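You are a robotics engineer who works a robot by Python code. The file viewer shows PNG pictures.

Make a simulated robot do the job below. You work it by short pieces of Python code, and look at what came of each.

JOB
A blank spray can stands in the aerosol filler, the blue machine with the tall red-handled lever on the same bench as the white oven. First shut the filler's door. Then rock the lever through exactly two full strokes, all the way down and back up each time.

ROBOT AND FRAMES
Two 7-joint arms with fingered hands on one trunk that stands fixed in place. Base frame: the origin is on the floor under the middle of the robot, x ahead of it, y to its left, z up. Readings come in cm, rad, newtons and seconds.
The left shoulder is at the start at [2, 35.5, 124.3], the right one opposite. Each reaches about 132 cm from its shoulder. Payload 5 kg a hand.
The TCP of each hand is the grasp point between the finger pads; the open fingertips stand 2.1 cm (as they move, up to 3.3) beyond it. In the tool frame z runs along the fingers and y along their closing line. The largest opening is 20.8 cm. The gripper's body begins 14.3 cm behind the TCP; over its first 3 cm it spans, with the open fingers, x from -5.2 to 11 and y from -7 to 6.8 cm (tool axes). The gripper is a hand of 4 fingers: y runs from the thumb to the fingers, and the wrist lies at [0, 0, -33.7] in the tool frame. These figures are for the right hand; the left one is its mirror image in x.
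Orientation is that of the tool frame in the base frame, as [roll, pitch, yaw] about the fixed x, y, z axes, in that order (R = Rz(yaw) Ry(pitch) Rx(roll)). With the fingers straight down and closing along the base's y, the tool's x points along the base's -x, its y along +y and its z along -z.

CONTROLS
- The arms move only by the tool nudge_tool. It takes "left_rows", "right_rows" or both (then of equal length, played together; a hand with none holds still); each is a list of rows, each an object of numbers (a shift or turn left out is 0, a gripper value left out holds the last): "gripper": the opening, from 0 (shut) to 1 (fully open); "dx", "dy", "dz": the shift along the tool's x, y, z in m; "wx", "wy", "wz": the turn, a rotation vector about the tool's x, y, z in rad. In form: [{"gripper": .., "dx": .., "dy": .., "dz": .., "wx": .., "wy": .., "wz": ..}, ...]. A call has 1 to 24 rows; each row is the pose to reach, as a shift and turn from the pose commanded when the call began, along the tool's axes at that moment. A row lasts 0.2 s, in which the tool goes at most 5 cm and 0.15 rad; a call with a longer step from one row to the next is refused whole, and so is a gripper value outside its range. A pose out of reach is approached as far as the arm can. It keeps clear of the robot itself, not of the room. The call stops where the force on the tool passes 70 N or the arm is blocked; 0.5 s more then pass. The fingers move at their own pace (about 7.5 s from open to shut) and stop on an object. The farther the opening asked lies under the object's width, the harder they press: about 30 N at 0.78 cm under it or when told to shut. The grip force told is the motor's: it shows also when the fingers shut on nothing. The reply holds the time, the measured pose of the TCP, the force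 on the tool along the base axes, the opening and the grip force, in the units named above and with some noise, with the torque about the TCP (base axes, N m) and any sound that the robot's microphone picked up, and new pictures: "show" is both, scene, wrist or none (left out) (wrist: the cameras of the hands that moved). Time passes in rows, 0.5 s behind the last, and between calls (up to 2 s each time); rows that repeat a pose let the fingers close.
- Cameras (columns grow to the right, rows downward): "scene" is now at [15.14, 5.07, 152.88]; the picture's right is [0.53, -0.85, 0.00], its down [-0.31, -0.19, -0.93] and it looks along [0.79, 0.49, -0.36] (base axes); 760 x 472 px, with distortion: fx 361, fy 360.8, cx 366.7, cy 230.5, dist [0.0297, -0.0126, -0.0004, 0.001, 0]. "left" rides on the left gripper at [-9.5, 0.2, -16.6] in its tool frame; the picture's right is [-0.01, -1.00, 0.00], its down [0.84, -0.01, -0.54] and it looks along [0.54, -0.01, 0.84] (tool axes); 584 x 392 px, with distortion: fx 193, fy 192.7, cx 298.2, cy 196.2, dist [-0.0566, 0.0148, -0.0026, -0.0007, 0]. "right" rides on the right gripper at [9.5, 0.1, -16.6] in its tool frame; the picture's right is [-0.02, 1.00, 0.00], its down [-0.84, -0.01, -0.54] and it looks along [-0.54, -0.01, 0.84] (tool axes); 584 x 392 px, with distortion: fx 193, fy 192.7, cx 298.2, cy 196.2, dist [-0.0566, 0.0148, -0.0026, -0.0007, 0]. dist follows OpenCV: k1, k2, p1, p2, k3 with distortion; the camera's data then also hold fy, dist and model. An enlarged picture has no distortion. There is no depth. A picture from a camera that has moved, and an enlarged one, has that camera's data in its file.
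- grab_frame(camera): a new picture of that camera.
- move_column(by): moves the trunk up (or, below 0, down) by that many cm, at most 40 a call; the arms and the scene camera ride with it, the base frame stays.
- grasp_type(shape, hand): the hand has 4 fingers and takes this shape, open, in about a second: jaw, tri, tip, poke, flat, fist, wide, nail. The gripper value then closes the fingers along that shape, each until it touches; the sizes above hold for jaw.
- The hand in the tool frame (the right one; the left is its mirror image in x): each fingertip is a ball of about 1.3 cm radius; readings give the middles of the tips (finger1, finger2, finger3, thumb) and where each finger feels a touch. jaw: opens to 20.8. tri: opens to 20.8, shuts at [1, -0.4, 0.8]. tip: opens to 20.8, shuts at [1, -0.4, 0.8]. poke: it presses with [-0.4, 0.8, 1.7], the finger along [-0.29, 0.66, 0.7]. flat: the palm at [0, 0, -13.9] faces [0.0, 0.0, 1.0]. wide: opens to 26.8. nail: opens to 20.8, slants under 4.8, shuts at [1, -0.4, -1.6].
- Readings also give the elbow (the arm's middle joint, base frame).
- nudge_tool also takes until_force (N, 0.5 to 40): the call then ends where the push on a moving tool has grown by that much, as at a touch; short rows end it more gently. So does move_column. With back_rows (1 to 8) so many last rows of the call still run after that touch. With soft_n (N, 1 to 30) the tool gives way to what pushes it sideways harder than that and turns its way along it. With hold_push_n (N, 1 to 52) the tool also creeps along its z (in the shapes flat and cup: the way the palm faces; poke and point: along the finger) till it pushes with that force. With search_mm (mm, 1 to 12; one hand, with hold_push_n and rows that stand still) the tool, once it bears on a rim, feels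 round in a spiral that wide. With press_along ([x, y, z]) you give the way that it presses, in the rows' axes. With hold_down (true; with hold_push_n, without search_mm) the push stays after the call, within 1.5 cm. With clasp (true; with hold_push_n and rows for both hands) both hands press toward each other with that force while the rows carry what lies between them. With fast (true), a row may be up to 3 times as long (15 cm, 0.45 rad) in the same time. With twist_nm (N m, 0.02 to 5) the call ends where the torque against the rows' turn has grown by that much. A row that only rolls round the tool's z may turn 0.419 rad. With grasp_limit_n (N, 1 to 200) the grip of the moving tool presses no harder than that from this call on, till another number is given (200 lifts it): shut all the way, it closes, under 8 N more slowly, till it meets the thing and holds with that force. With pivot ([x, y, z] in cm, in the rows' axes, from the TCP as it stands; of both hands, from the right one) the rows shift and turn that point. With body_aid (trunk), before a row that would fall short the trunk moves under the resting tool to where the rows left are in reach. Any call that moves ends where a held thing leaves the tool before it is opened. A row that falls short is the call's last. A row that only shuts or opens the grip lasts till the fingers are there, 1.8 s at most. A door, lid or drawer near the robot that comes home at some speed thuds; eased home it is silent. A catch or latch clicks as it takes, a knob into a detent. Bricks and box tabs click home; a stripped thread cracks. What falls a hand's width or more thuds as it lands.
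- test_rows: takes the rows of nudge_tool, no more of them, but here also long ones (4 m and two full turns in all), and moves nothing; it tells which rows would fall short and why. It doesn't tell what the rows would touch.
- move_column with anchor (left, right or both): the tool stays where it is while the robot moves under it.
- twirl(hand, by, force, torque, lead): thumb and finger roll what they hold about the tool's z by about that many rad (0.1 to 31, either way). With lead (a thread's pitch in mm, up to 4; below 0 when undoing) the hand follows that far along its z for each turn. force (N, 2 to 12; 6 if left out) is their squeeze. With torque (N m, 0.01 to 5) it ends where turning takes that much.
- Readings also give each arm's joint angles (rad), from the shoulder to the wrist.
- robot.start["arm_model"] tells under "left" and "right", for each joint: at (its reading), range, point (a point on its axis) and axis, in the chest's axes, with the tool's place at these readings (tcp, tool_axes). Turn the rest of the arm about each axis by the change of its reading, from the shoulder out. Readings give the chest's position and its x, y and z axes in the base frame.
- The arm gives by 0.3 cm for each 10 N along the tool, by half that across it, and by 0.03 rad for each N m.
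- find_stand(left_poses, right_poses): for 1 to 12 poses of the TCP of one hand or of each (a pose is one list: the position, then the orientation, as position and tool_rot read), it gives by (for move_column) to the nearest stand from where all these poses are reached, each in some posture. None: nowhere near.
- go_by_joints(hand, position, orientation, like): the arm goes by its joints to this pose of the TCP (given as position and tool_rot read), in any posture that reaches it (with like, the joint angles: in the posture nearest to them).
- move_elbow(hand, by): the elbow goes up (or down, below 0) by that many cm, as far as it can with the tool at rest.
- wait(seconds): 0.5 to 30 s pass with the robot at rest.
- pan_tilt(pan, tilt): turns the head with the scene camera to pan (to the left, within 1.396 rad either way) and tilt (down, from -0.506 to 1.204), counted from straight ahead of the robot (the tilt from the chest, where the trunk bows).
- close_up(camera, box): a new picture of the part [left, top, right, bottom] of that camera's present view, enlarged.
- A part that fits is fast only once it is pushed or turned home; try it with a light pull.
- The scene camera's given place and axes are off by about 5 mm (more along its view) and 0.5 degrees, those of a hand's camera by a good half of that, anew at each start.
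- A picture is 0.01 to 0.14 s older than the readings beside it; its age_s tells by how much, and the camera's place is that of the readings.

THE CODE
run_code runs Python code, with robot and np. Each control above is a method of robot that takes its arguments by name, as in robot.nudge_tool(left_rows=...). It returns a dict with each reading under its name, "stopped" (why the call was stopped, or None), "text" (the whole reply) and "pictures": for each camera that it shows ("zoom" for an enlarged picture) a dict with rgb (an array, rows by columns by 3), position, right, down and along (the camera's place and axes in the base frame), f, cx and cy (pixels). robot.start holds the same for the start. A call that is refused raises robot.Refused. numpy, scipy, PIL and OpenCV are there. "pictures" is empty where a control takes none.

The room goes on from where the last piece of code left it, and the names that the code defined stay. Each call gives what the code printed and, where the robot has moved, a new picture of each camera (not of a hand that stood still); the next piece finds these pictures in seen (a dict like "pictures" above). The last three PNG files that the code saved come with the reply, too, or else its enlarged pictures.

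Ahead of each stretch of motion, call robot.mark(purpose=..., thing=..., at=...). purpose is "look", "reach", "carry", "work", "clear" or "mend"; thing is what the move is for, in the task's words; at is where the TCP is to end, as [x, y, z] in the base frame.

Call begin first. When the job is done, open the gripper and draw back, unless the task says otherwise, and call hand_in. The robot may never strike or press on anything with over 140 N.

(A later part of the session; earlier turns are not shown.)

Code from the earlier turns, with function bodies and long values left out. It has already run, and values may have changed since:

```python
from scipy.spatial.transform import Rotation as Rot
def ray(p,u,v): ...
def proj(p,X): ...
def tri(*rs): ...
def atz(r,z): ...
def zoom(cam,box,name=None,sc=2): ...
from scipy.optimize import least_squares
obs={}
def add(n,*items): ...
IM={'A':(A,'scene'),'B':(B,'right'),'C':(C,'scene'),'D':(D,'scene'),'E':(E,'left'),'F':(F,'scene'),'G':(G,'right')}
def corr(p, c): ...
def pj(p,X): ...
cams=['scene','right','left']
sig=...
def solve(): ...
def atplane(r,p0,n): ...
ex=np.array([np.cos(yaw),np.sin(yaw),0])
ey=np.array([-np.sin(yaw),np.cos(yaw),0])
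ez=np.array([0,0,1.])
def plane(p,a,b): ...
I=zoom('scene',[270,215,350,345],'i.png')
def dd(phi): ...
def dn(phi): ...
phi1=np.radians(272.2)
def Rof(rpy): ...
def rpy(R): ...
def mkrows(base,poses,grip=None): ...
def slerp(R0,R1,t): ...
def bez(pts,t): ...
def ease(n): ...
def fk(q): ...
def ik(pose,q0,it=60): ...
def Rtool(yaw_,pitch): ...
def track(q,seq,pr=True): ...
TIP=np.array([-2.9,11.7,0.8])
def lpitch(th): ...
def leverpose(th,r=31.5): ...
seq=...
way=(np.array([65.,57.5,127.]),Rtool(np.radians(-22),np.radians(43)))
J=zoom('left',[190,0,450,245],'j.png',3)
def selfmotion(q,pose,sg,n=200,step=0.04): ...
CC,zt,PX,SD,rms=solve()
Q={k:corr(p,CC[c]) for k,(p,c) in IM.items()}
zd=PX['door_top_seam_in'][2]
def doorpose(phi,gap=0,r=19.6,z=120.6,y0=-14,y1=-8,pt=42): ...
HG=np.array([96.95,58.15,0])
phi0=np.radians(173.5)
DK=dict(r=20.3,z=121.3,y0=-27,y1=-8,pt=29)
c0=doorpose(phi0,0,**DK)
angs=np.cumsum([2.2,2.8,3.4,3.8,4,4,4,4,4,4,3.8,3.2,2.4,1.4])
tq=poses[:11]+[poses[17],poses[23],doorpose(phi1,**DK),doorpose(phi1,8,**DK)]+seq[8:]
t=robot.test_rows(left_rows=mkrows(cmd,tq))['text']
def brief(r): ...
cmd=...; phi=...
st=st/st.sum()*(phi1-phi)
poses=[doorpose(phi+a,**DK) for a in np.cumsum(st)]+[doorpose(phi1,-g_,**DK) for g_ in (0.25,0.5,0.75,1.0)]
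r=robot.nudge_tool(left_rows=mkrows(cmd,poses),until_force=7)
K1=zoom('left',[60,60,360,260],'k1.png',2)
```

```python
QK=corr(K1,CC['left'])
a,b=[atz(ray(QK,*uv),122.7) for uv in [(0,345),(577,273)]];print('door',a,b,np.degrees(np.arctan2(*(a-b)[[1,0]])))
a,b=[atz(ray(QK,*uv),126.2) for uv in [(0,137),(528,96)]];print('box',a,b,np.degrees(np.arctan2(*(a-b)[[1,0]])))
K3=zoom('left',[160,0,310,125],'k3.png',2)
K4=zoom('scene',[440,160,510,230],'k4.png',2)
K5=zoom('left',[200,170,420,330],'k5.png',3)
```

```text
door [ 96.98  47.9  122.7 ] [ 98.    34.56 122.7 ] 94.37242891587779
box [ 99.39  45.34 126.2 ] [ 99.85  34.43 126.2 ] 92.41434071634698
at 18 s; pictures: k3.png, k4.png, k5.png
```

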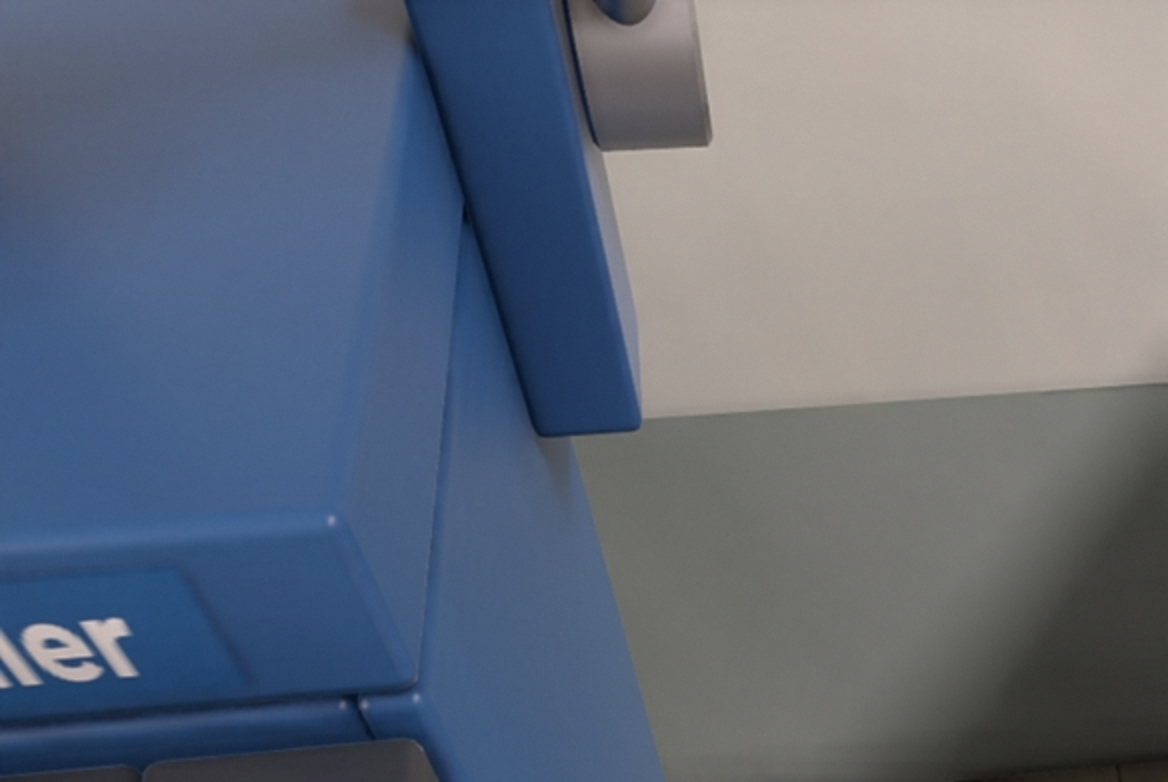

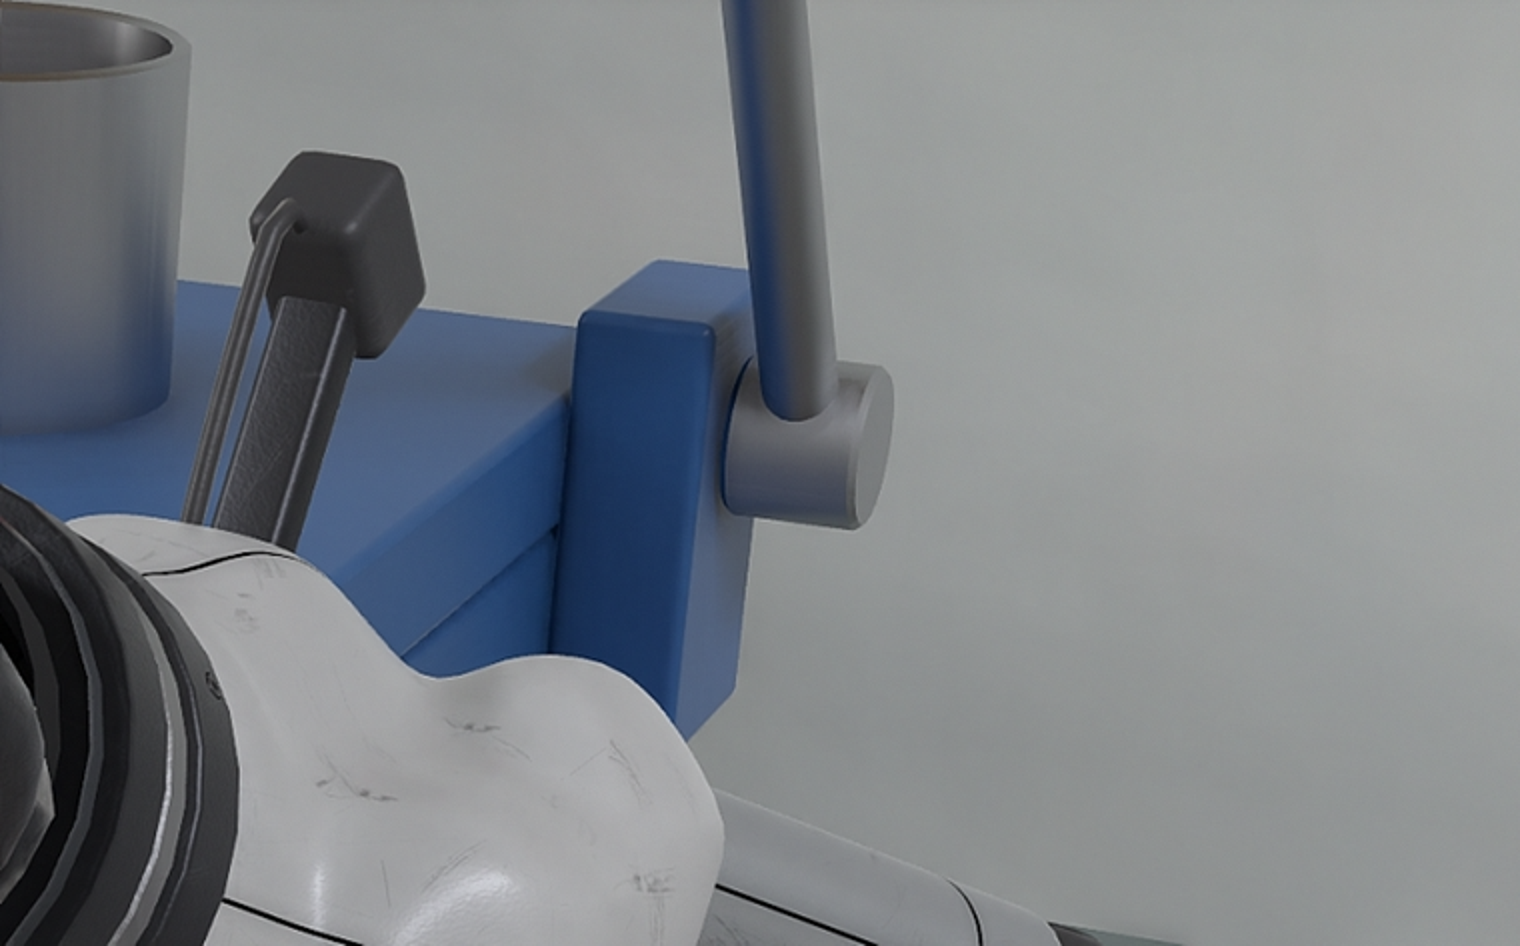

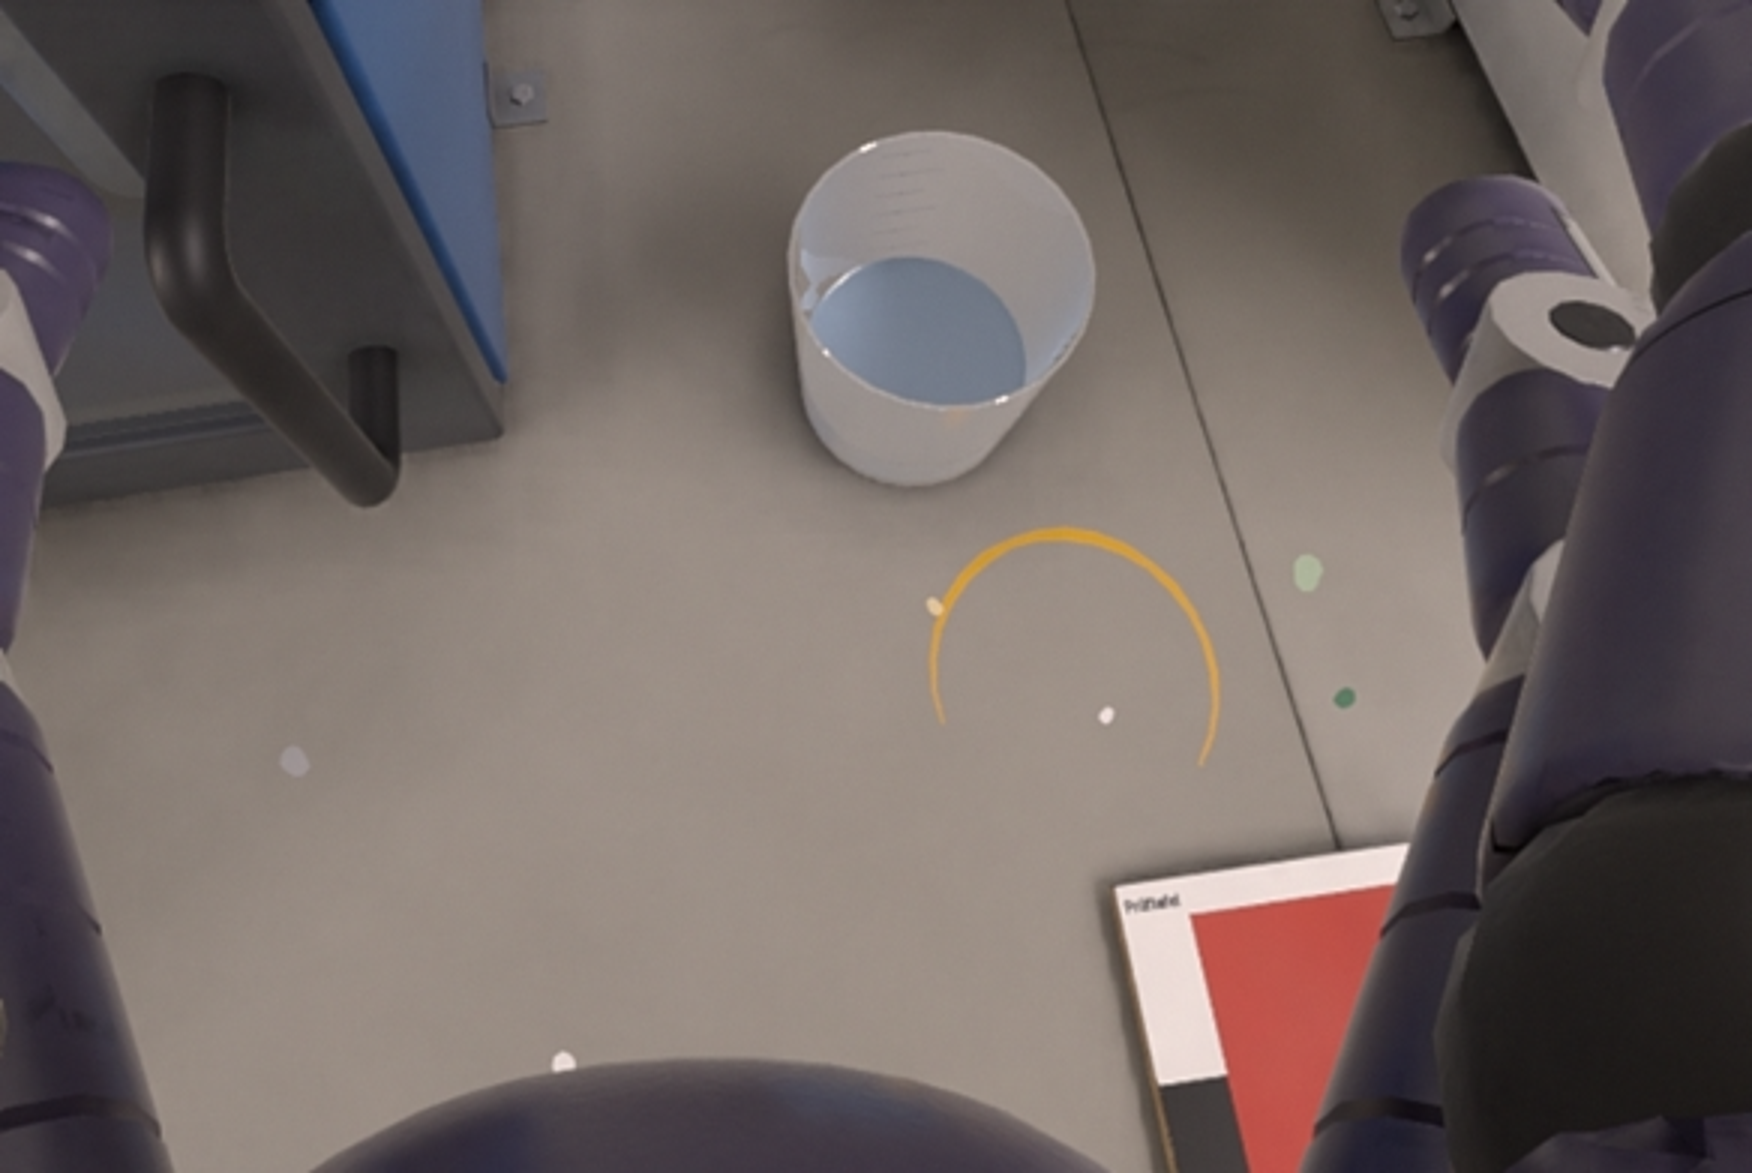

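```python
IM['K5']=(K5,'left');IM['K3']=(K3,'left')
for n,uv in {'t_spot':(294,761),'t_cream':(934,606),'t_w3':(1106,715),'t_lg':(1308,572),'t_g2':(1345,698),'t_w2':(563,1063),'tab':(521,93)}.items():add(n,('K5',*uv))
add('top_FR',('K3',334,516));add('blk_bot_FR',('K3',639,431))
CC,zt,PX,SD,rms=solve();print(CC,zt,rms)
for n in ('top_FR','blk_bot_FR','hub_end','tab'):print(n,PX[n].round(2),SD[n].round(2))
Q={k:corr(p,CC[c]) for k,(p,c) in IM.items()}
Q4=corr(K4,CC['scene'])
root=tri(ray(Q['K3'],628,25),ray(Q4,795,421));print('root',root)
pts=[atplane(ray(Q['C'],*uv),root[0],ey) for uv in [(781,742),(740,295),(720,68)]];d=pts[2]-pts[0]
print(pts,np.linalg.norm(d),np.degrees(np.arctan2(-d@ex,d[2])))
def meas(r):return np.array(r['left_position']),Rof(r['left_tool_rot'])
cmd=meas(r)
PV=np.array([120.2,30.7,125.2])
g=leverpose(np.radians(37));pg=(g[0]-9.5*g[1][:,2]+np.array([-1,0,-1.5]),g[1])
poses=[(bez([cmd[0],cmd[0]+[-11,0,4],pg[0]+[-8,0,-9],pg[0]],t),slerp(cmd[1],pg[1],t*t*(3-2*t))) for t in ease(24)]
print([p.round(0) for p,_ in poses[::3]],pg[0])
t=robot.test_rows(left_rows=mkrows(cmd,poses[1::2]+[g]+[leverpose(np.radians(a)) for a in (50,65,80,95,110,120)]))['text'];print(t)
if 'every row' in t and np.linalg.norm(pts[0]-PV)<2:
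    robot.mark(purpose='reach',thing="the lever's red handle",at=[float(v) for v in g[0].round(1)])
    r=robot.nudge_tool(left_rows=mkrows(cmd,poses,[1,1,1,1]+[0.36]*20));brief(r);cmd=poses[-1]
```

```text
{'scene': array([ 0.195,  0.097, -0.494,  0.005,  0.01 ,  0.003]), 'right': array([ 0.089,  0.108,  0.49 , -0.003, -0.002,  0.006]), 'left': array([ 0.729, -0.054, -0.246,  0.004,  0.002,  0.007])} 90.2088405661857 0.7156272586351907
top_FR [ 99.8   33.94 126.33] [0.34 0.15 0.23]
blk_bot_FR [117.49  31.67 118.29] [0.35 0.1  0.24]
hub_end [120.46  28.78 125.22] [0.53 0.2  0.29]
tab [112.5   33.13  90.28] [0.21 0.12 0.33]
root (array([119.21,  30.11, 125.89]), [0.02, 0.02])
[array([120.216,  30.148, 125.103]), array([103.69 ,  29.527, 146.189]), array([ 97.68 ,  29.302, 153.995])] 36.65216147251853 37.97355605474862
[array([ 92.,  26., 119.]), array([ 90.,  27., 120.]), array([ 88.,  27., 124.]), array([ 86.,  28., 131.]), array([ 87.,  28., 140.]), array([ 90.,  29., 149.]), array([ 93.,  30., 155.]), array([ 95.,  30., 158.])] [ 95.356  29.805 158.368]
every row is in reach
left fingertips at the last pose, as now bent (base frame): [[95.0, 41.5, 114.8], [92.6, 41.4, 109.5], [93.4, 18.0, 109.4], [95.8, 18.1, 114.7]]
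stopped None
time_s: 23.2
left_position: [95.16, 29.65, 158.41]
left_tool_rot: [3.132, 0.755, -3.115]
left_contact_force: [-0.1, 0.0, 0.0]
left_torque: [-0.01, -0.03, 0.07]
left_opening: 7.4
left_gripper_force: 0.2
left_fingertips: [[-2.9, 4.98, 0.7], [2.92, 5.0, 0.92], [2.9, -4.99, 0.89], [-2.85, -5.01, 0.85]]
left_joint angles: [2.032, 0.286, -0.984, 0.895, -2.136, 1.772, -1.086]
left_elbow: [45.53, 46.96, 148.48]
left joints allow a turn about the tool's z of: [1.92, -4.363]
at 23 s; pictures: scene, left
```

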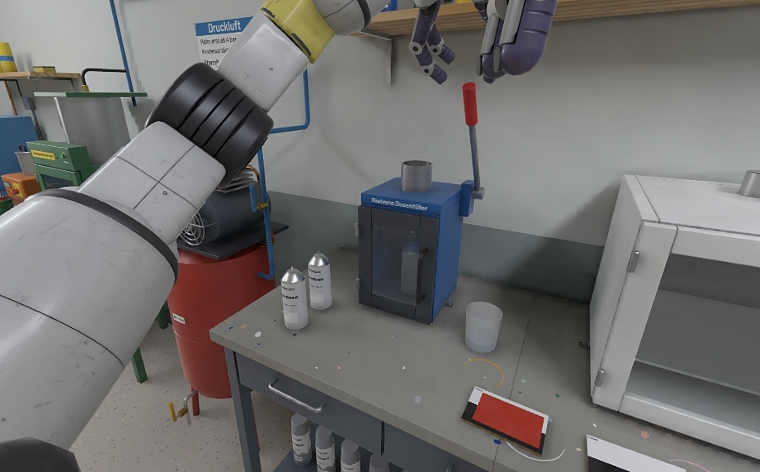

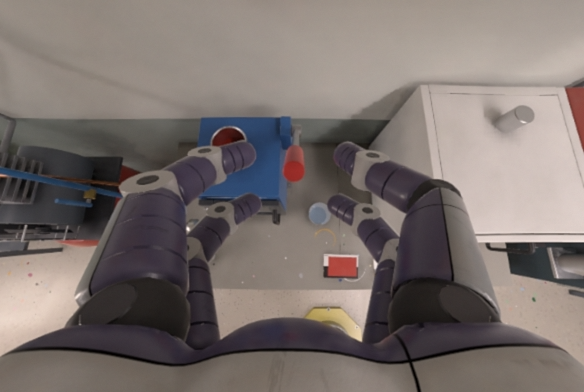

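```python
M1=zoom('left',[205,105,385,240],'m1.png',3)
M2=zoom('scene',[400,30,520,135],'m2.png',2)
M3=zoom('scene',[335,170,500,335],'m3.png',2)
```

```text
at 23 s; pictures: m1.png, m2.png, m3.png
```

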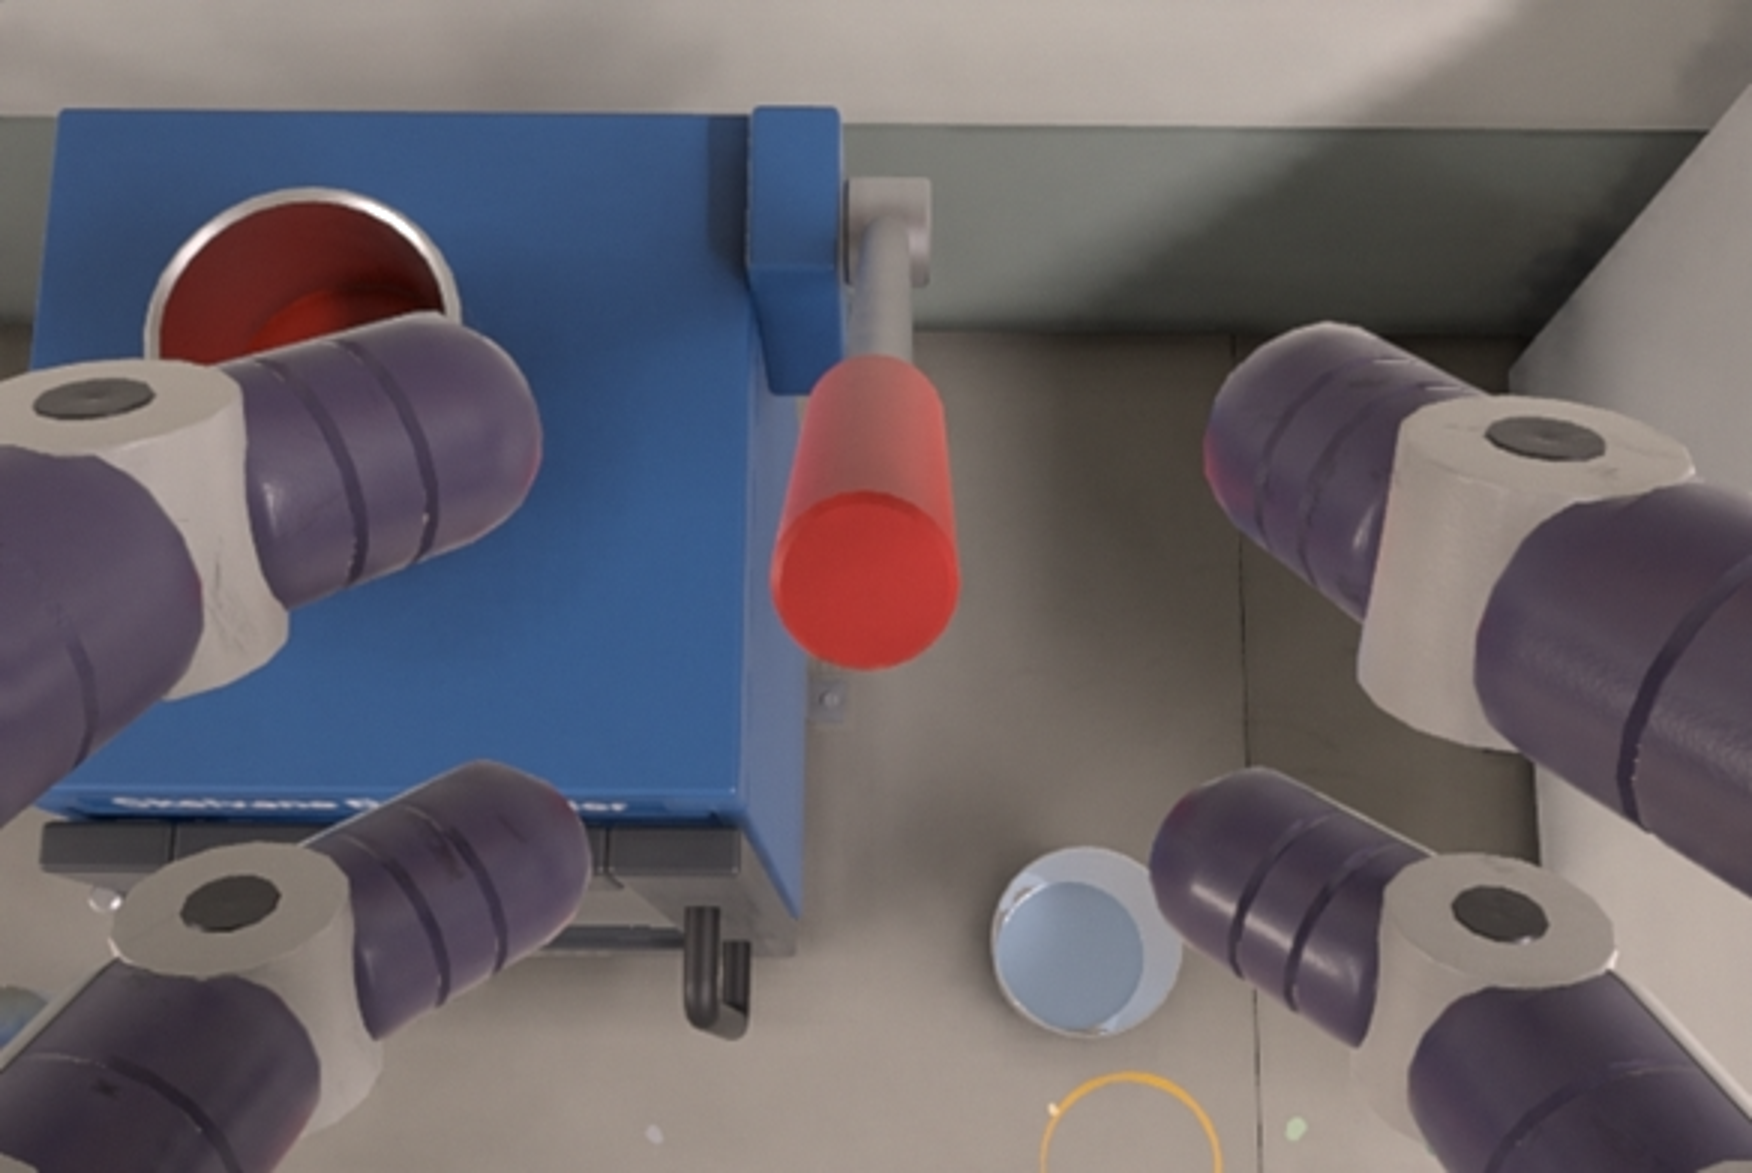

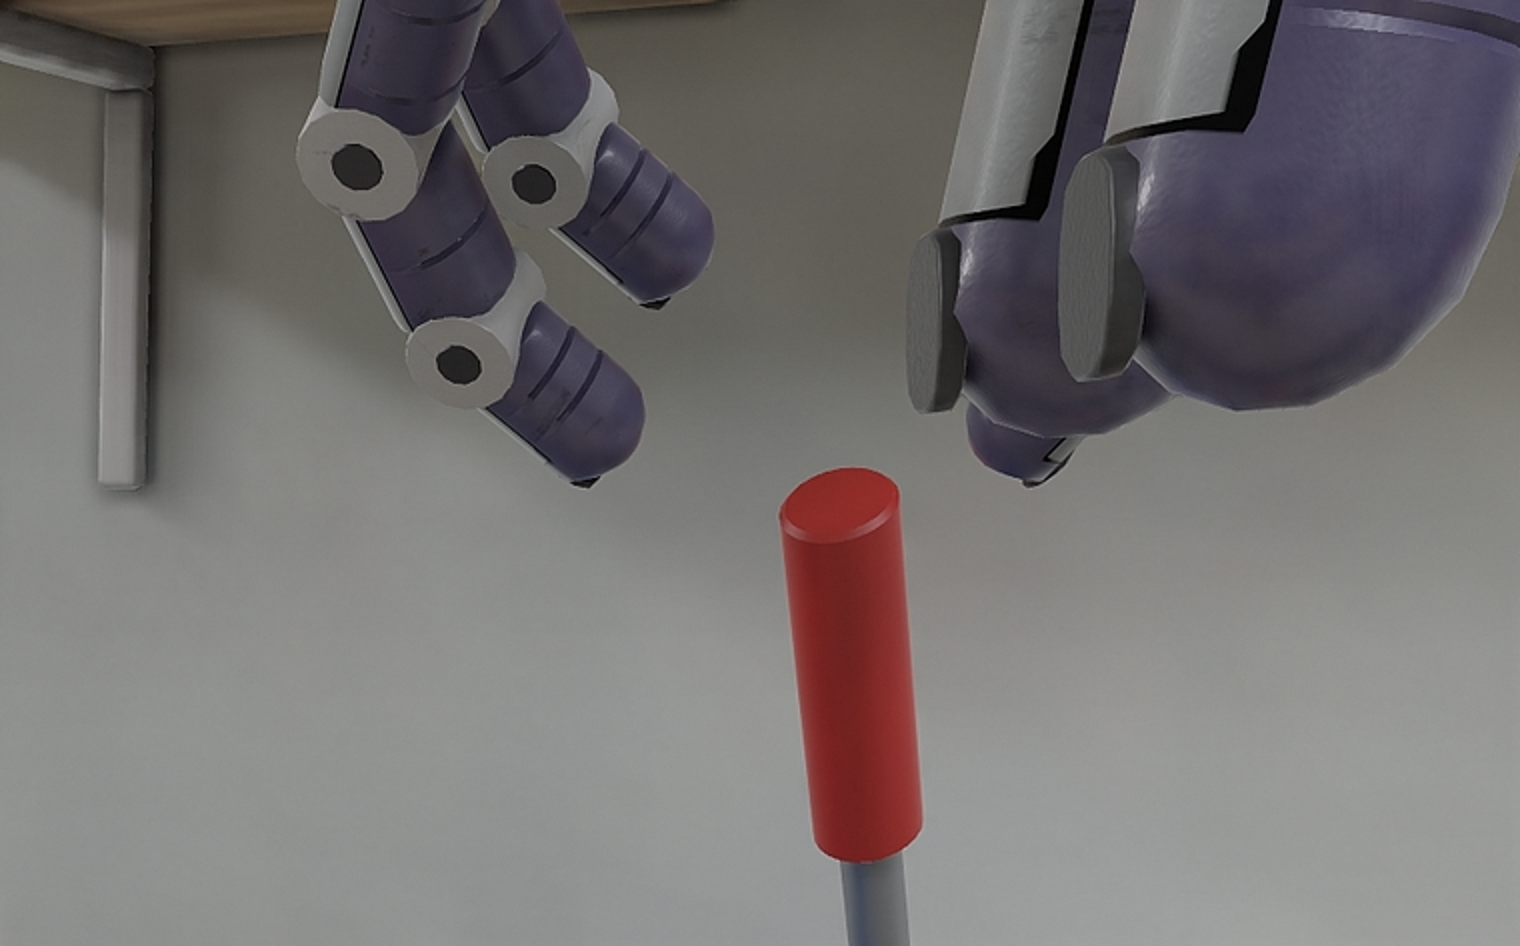

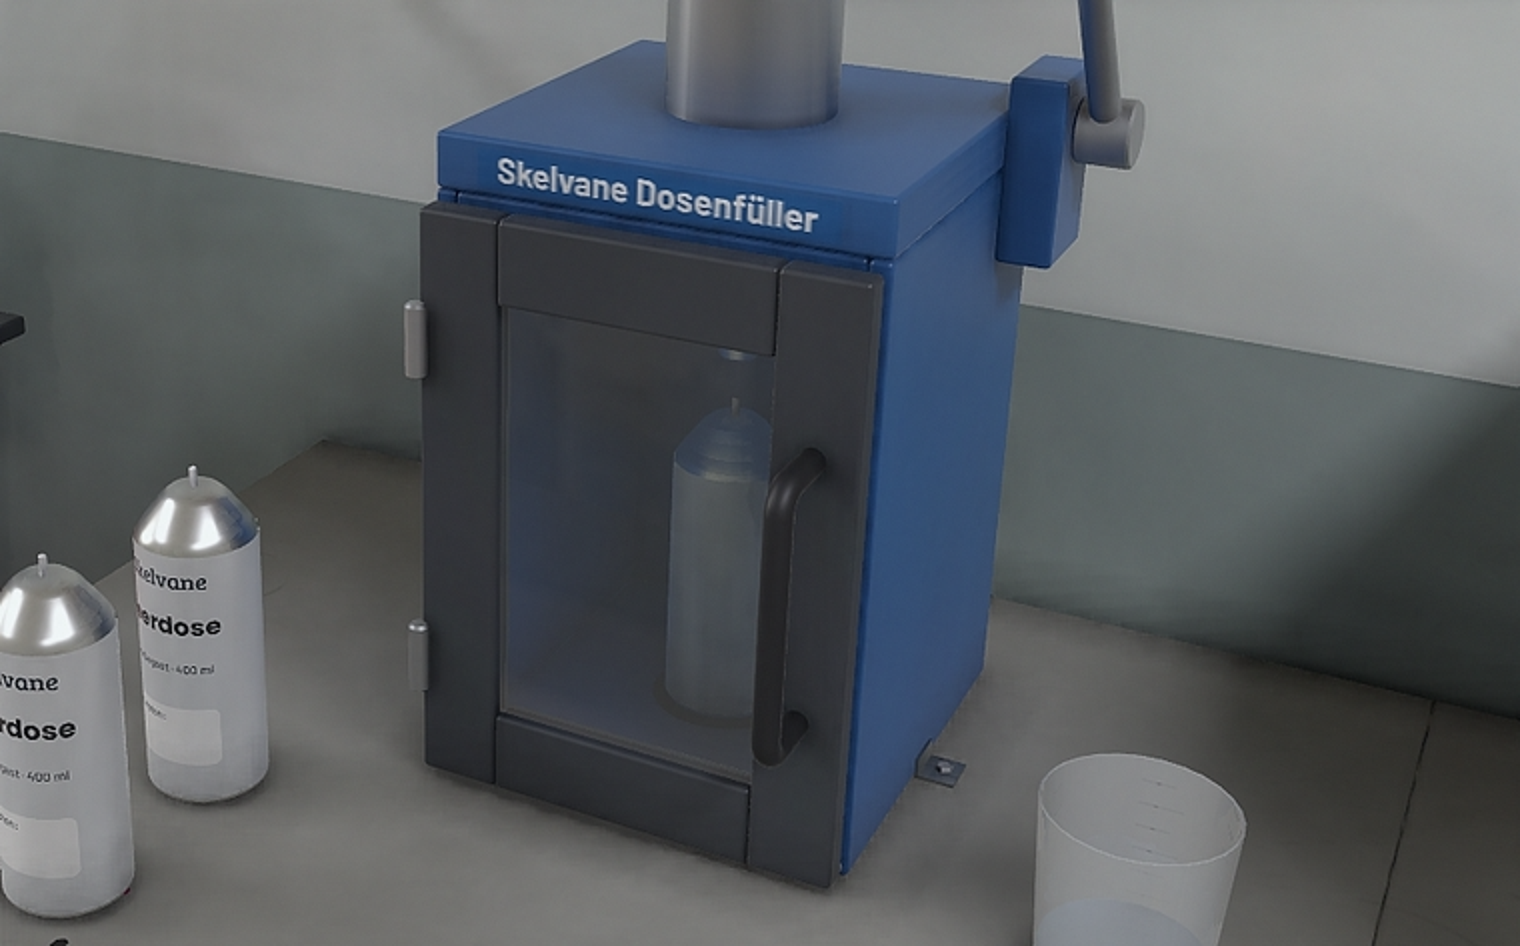

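```python
IM['M1']=(M1,'left');IM['M2']=(M2,'scene');IM['M3']=(M3,'scene');IM['K4']=(K4,'scene')
for n,uv in {'t_spot':(655,1134),'t_cream':(1053,1109),'t_lg':(1296,1129),'tab':(829,697),'top_FR':(741,795)}.items():add(n,('M1',*uv))
add('h_top',('M1',866,583),('M2',839,503))
add('pivot',('M1',888,232),('K4',808,440))
add('top_BL',('M1',60,108),('M3',643,40))
add('blk_top_FR',('M1',838,267),('K4',712,325))
add('root',('K3',628,25),('K4',795,421))
pm,Rm_=meas(r);tipsW=pm+np.array(r['left_fingertips'])@Rm_.T
print('nominal',proj(M1,tipsW),'\ncorr',proj(corr(M1,CC['left']),tipsW),'\nscene',proj(M2,tipsW),proj(corr(M2,CC['scene']),tipsW))
print('cam in tool',Rm_.T@(M1['position']-pm),Rm_.T@M1['along'],Rm_.T@M1['right'])
known=[('M1',0,(421,433)),('M1',1,(486,863)),('M1',2,(1255,870)),('M1',3,(1326,443)),('M2',0,(651,237)),('M2',1,(582,415))]
shots={'E':0,'J':1,'K3':2,'K5':2,'M1':3,'B':4,'G':4,'K4':5,'M2':6,'M3':6}
def solve2():
    names=list(obs);ns=7
    X0=np.array([tri(*[ray(IM[i][0],u,v) for i,u,v in obs[n]])[0] for n in names])
    def unpack(x):
        cc={c:x[6*i:6*i+6] for i,c in enumerate(cams)};sh=x[19:19+6*ns].reshape(-1,6)
        Q={k:corr(p,cc[c]+(sh[shots[k]] if k in shots else 0)) for k,(p,c) in IM.items()}
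        return cc,x[18],sh,x[19+6*ns:].reshape(-1,3),Q
    def res(x):
        cc,zt,sh,X,Q=unpack(x);r=[]
        for n,Xi in zip(names,X):
            for i,u,v in obs[n]:
                s_=(0.0007 if n.startswith('t_') else (0.002 if i in('K3','M1','J','K5') else 0.001))*Q[i]['f']
                r+=list((pj(Q[i],Xi)-[u,v])/s_)
            if n.startswith('t_'): r.append((Xi[2]-zt)/.02)
        q1=corr(M1,cc['left'])
        for i,k,uv in known:r+=list((pj(q1 if i=='M1' else Q[i],tipsW[k])-uv)/(10 if i=='M1' else 7))
        for c in cams:r+=list(cc[c]/sig[c])
        r+=list((sh[:5]/[.1,.1,.1,.002,.002,.002]).ravel());r+=list((sh[5:]/[.03,.03,.03,.0005,.0005,.0005]).ravel())
        return np.array(r)
    o=least_squares(res,np.r_[np.zeros(18),90,np.zeros(6*ns),X0.ravel()],x_scale='jac')
    sd=np.sqrt(np.diag(np.linalg.inv(o.jac.T@o.jac)));cc,zt,sh,X,Q=unpack(o.x)
    return cc,zt,sh,dict(zip(names,X)),dict(zip(names,sd[19+6*ns:].reshape(-1,3))),Q,np.sqrt(np.mean(o.fun**2))
CC,zt,sh,PX,SD,Q,rms=solve2();print(CC,zt,rms);print(sh)
for n in ('top_FR','top_FL','top_BL','blk_bot_FR','blk_top_FR','hub_end','root','pivot','h_top'):print(n,PX[n].round(2),SD[n].round(2))
d=PX['h_top']-PX['pivot'];print(np.linalg.norm(d),np.degrees(np.arctan2(-d@ex,d[2])),d@ey,np.degrees(np.arctan2(-d[1],-d[0])))
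e_=[atz(ray(Q[i],u,v),zt) for i,u,v in [('D',284,650),('G',0,14)]];print('bench yaw',np.degrees(np.arctan2(*(e_[0]-e_[1])[[1,0]]))-90)
print('dia',187/M1['f']*((PX['h_top']-Q['M1']['position'])@Q['M1']['along']),121/M2['f']*((PX['h_top']-Q['M2']['position'])@Q['M2']['along'])*np.cos(np.arctan((839-M2['cx'])/M2['f'])))
print('cmd vs meas',pm-cmd[0],Rot.from_matrix(Rm_@cmd[1].T).as_rotvec())
```

```text
nominal [[ 462.24   445.314]
 [ 523.47   871.01 ]
 [1297.322  880.318]
 [1373.978  457.069]] 
corr [[ 396.354  464.729]
 [ 468.848  883.538]
 [1234.245  887.052]
 [1296.171  469.97 ]] 
scene [[ 692.356  210.042]
 [ 620.272  395.907]
 [1066.292  389.062]
 [1131.604  200.759]] [[ 638.914  237.689]
 [ 568.152  421.128]
 [1006.926  415.387]
 [1070.816  229.831]]
cam in tool [ -9.39    0.236 -16.441] [ 0.537 -0.006  0.844] [-0.014 -1.     0.001]
{'scene': array([ 0.278,  0.16 , -0.792,  0.004,  0.004,  0.003]), 'right': array([ 0.09 ,  0.113,  0.348, -0.   ,  0.002,  0.002]), 'left': array([ 0.467,  0.154, -0.325, -0.001,  0.002,  0.002])} 89.98181151973046 0.5559899745266205
[[ 0.023 -0.037 -0.061  0.001 -0.    -0.   ]
 [ 0.055  0.037 -0.071 -0.001  0.001  0.   ]
 [-0.036  0.018  0.087  0.001 -0.002  0.   ]
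 [ 0.063  0.022 -0.032 -0.001  0.002  0.   ]
 [ 0.014  0.018  0.028 -0.     0.     0.001]
 [-0.001 -0.     0.     0.    -0.    -0.   ]
 [-0.003 -0.003 -0.001  0.    -0.    -0.   ]]
top_FR [ 99.82  34.44 125.99] [0.15 0.1  0.13]
top_FL [ 99.18  58.08 125.82] [0.34 0.28 0.22]
top_BL [122.85  59.   125.95] [0.24 0.18 0.21]
blk_bot_FR [117.35  32.17 117.99] [0.37 0.13 0.22]
blk_top_FR [116.99  32.05 128.  ] [0.2  0.13 0.18]
hub_end [120.32  29.25 124.96] [0.47 0.19 0.24]
root [119.15  30.63 125.6 ] [0.84 0.15 0.27]
pivot [119.99  30.54 124.99] [0.21 0.13 0.19]
h_top [ 98.02  29.81 153.92] [0.11 0.09 0.11]
36.3344809092151 37.243683828420004 0.09609656696247246 1.8996158080652854
bench yaw 2.0418368781504768
dia 2.751241761669563 2.7871253687934923
cmd vs meas [-0.196 -0.155  0.042] [ 0.007 -0.004 -0.004]
at 23 s; pictures: none, as the robot has not moved
```

```python
yaw=np.radians(2.0);ex=np.array([np.cos(yaw),np.sin(yaw),0]);ey=np.array([-np.sin(yaw),np.cos(yaw),0])
PV=np.array([120.0,30.57,125.0]);TH0=np.radians(37.24);RL=32.0
def leverpose(th,r=None):
    r=RL if r is None else r
    R=Rtool(yaw,lpitch(th));u=-np.sin(th)*ex+np.cos(th)*ez
    return PV+r*u-R@np.array([2.9,0,0.8]),R
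cmd=(meas(r)[0]+np.array([.08,0,-.02]),meas(r)[1])
g=leverpose(TH0);u0=-np.sin(TH0)*ex+np.cos(TH0)*ez
poses=[(bez([cmd[0],g[0]+4*u0,g[0]],t),slerp(cmd[1],g[1],t)) for t in ease(10)]+[g]*3
r=robot.nudge_tool(left_rows=mkrows(cmd,poses,[0.36]*4+[0.22]*7+[0,0]));brief(r);cmd=g;print(g[0],rpy(g[1]))
N1=zoom('left',[205,115,385,270],'n1.png',2)
N2=zoom('scene',[410,45,530,150],'n2.png',2)
```

```text
stopped None
time_s: 28.9
left_position: [102.24, 29.93, 153.07]
left_tool_rot: [3.141, 0.756, -3.111]
left_contact_force: [-0.2, 0.5, -0.2]
left_mean force: [0.12, 0.11, -0.05]
left_torque: [0.04, -0.01, -0.05]
left_opening: 0.51
left_gripper_force: 2.9
left_fingertips: [[-2.81, 1.3, 0.87], [2.92, 2.61, 0.73], [2.86, -2.4, 0.85], [-2.87, -0.91, 0.79]]
left_touch: [-, [2.92, 1.46, 0.78], [2.91, -1.27, 0.83], -]
left_joint angles: [1.981, 0.236, -0.991, 0.749, -2.178, 1.644, -1.155]
left_elbow: [47.42, 44.4, 146.05]
left joints allow a turn about the tool's z of: [1.92, -4.363]
[102.213  29.949 153.043] [-3.142  0.754 -3.107]
at 29 s; pictures: scene, left, n1.png, n2.png
```

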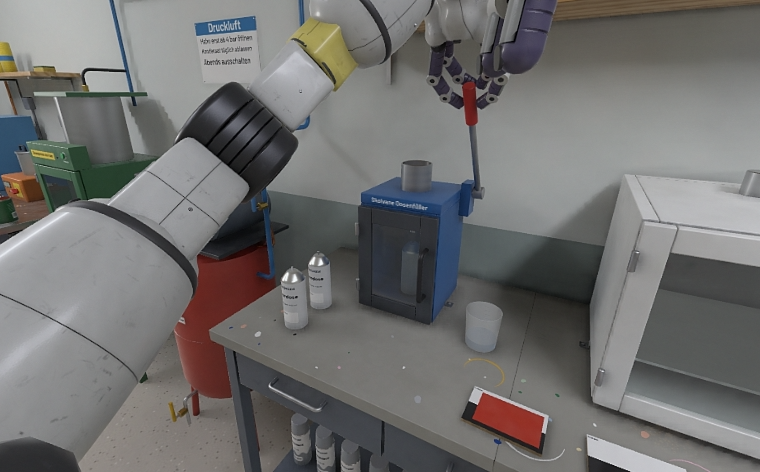

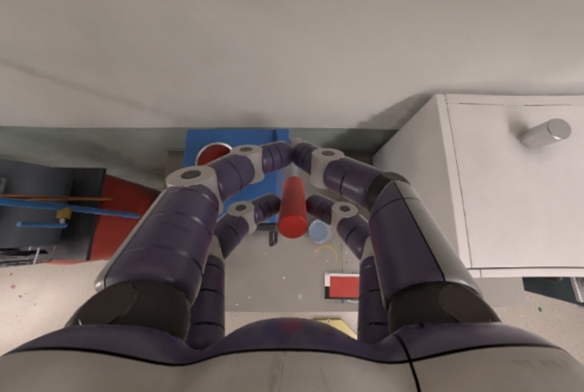

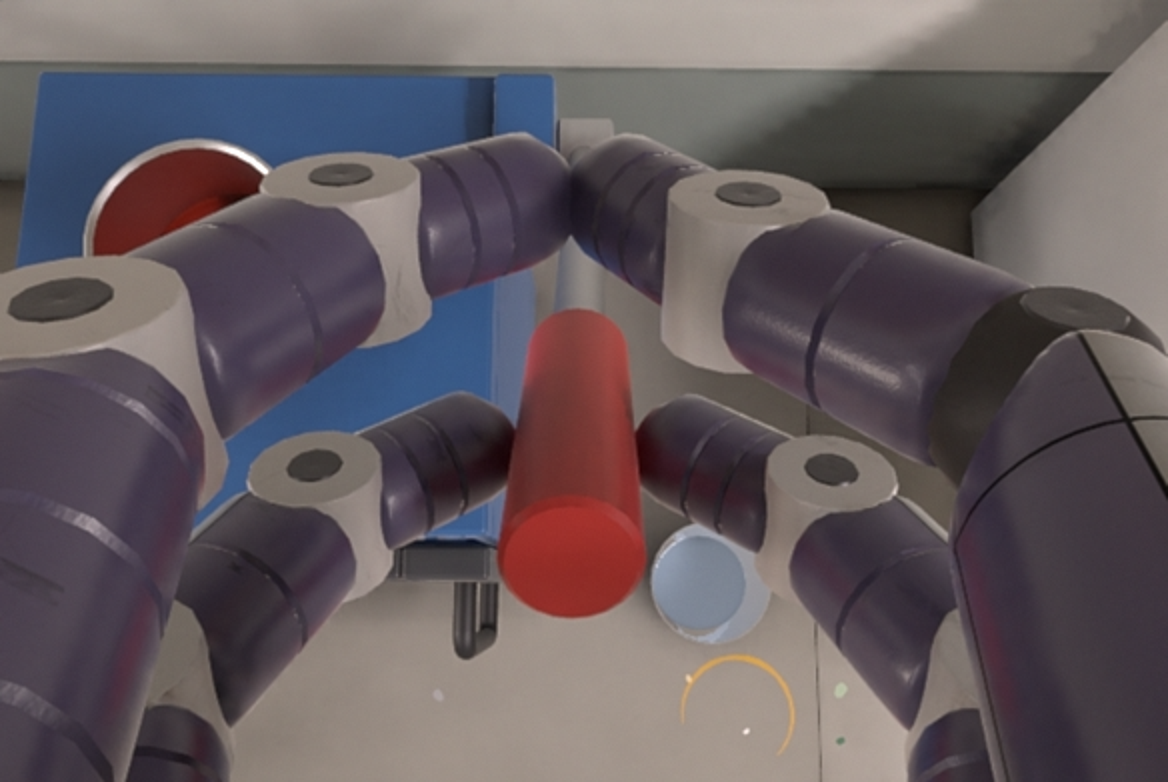

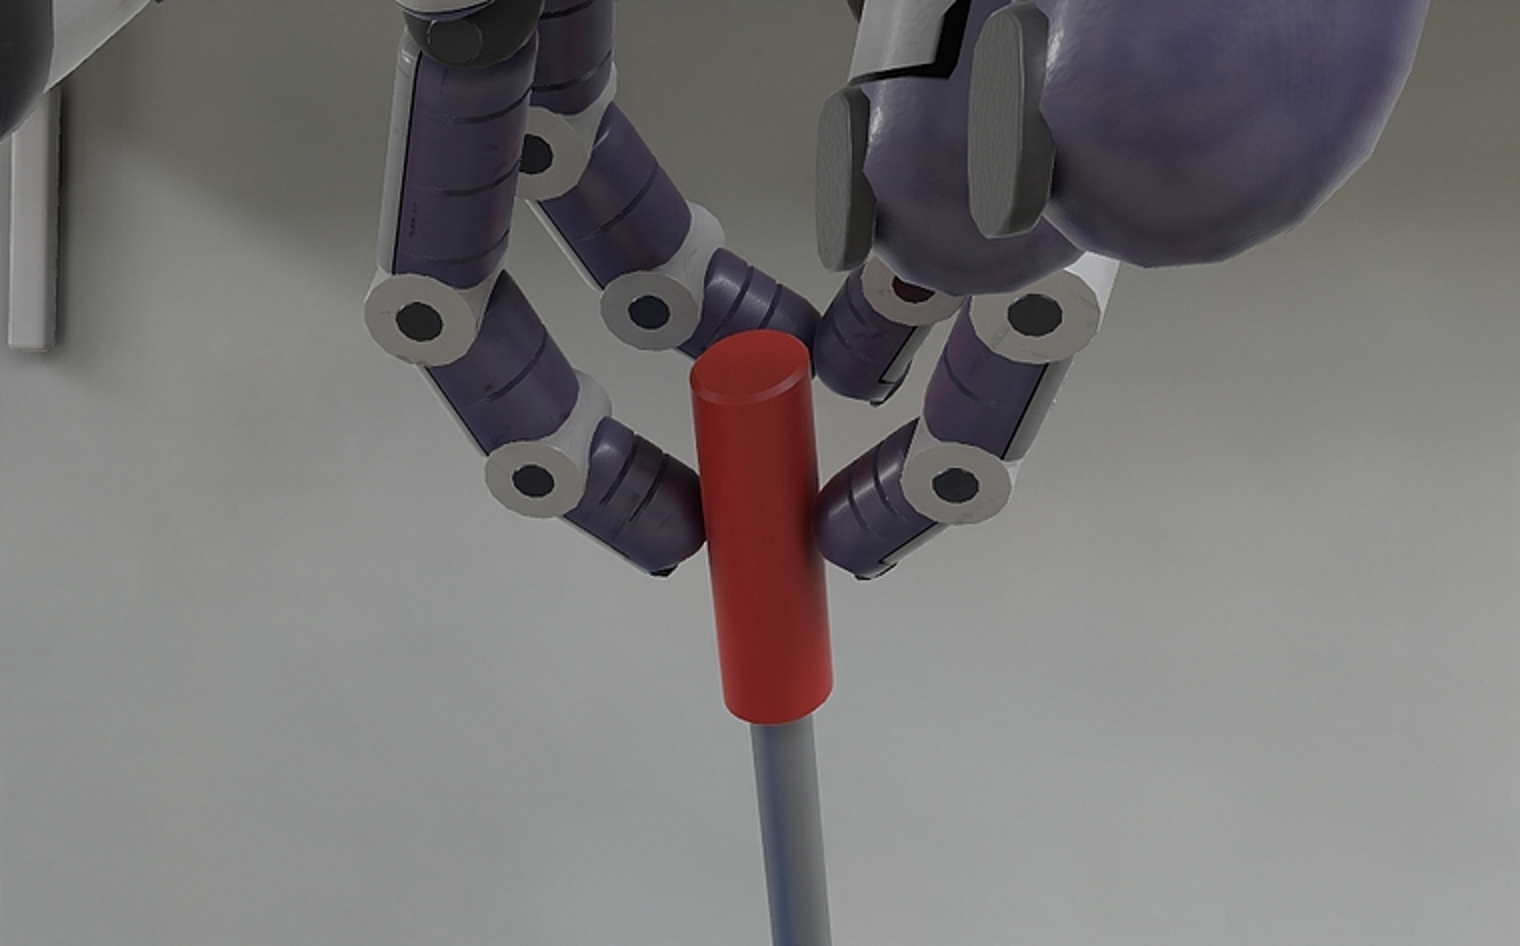

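```python
r=robot.wait(seconds=0.5);brief(r)
```

```text
stopped None
time_s: 29.4
left_position: [102.24, 29.92, 153.08]
left_tool_rot: [3.141, 0.756, -3.111]
left_contact_force: [0.7, 0.6, -0.9]
left_mean force: [0.38, 0.77, -0.73]
left_torque: [0.05, -0.05, -0.04]
left_opening: 0.55
left_gripper_force: 2.9
left_fingertips: [[-2.81, 1.3, 0.87], [2.92, 2.61, 0.73], [2.86, -2.4, 0.85], [-2.87, -0.91, 0.79]]
left_touch: [-, [2.8, 1.5, 0.79], [2.94, -1.25, 0.84], -]
left_joint angles: [1.981, 0.236, -0.991, 0.749, -2.178, 1.644, -1.155]
left_elbow: [47.42, 44.4, 146.05]
at 29 s; pictures: scene
```

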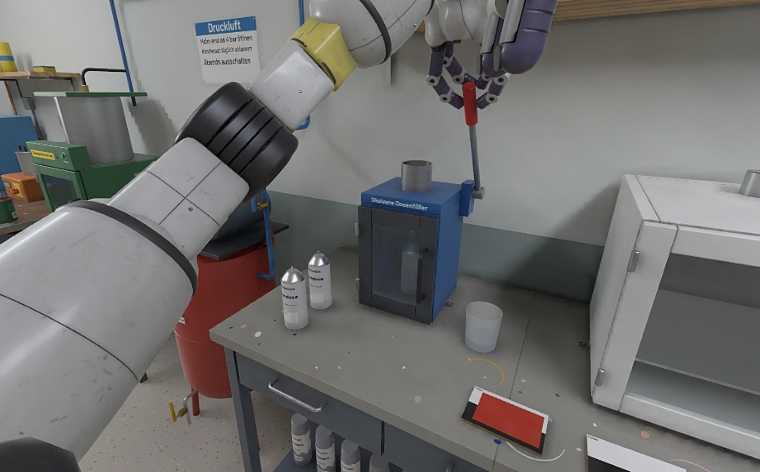

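```python
def lstate(r):
    p,R=meas(r);c=p+R@np.array([2.9,0,0.8])-PV
    th=np.arctan2(-c@ex,c[2]);u=-np.sin(th)*ex+np.cos(th)*ez;t=-np.cos(th)*ex-np.sin(th)*ez
    f=np.array(r.get('left_mean force',r['left_contact_force']))
    print('hand angle %.1f r %.2f lat %.2f | F tang(down+) %.1f rad %.1f lat %.1f'%(np.degrees(th),c@u,c@ey,f@t,f@u,f@ey));return th
def handle_px():
    p=robot.close_up(camera='left',box=[205,115,385,330])['pictures']['zoom'];return p
robot.mark(purpose='work',thing="the lever, first stroke down",at=[float(v) for v in leverpose(np.radians(95))[0].round(1)])
ths=TH0+np.radians(np.cumsum([0.8,1.5]+[2]*10+[1.2]))
poses=[leverpose(t) for t in ths]
r=robot.nudge_tool(left_rows=mkrows(cmd,poses),until_force=22);brief(r);th=lstate(r)
if r['stopped'] is None:cmd=poses[-1]
N1=zoom('left',[205,115,385,290],'n1.png',2)
```

```text
stopped None
time_s: 35.3
left_position: [92.78, 29.66, 143.74]
left_tool_rot: [-3.136, 1.081, -3.102]
left_contact_force: [1.5, -0.3, 2.8]
left_torque: [-0.01, 0.0, -0.02]
left_opening: 0.01
left_gripper_force: 29.9
left_fingertips: [[-2.93, 1.06, 0.77], [2.91, 1.02, 0.64], [2.92, -0.89, 0.65], [-2.98, -0.85, 0.71]]
left_joint angles: [1.674, 0.599, -0.976, 1.688, -2.349, 1.6, -0.712]
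left_elbow: [45.43, 62.02, 131.29]
left joints allow a turn about the tool's z of: [2.443, -4.189]
hand angle 60.5 r 32.06 lat 0.03 | F tang(down+) -3.2 rad 0.1 lat -0.4
at 35 s; pictures: scene, left, n1.png
```

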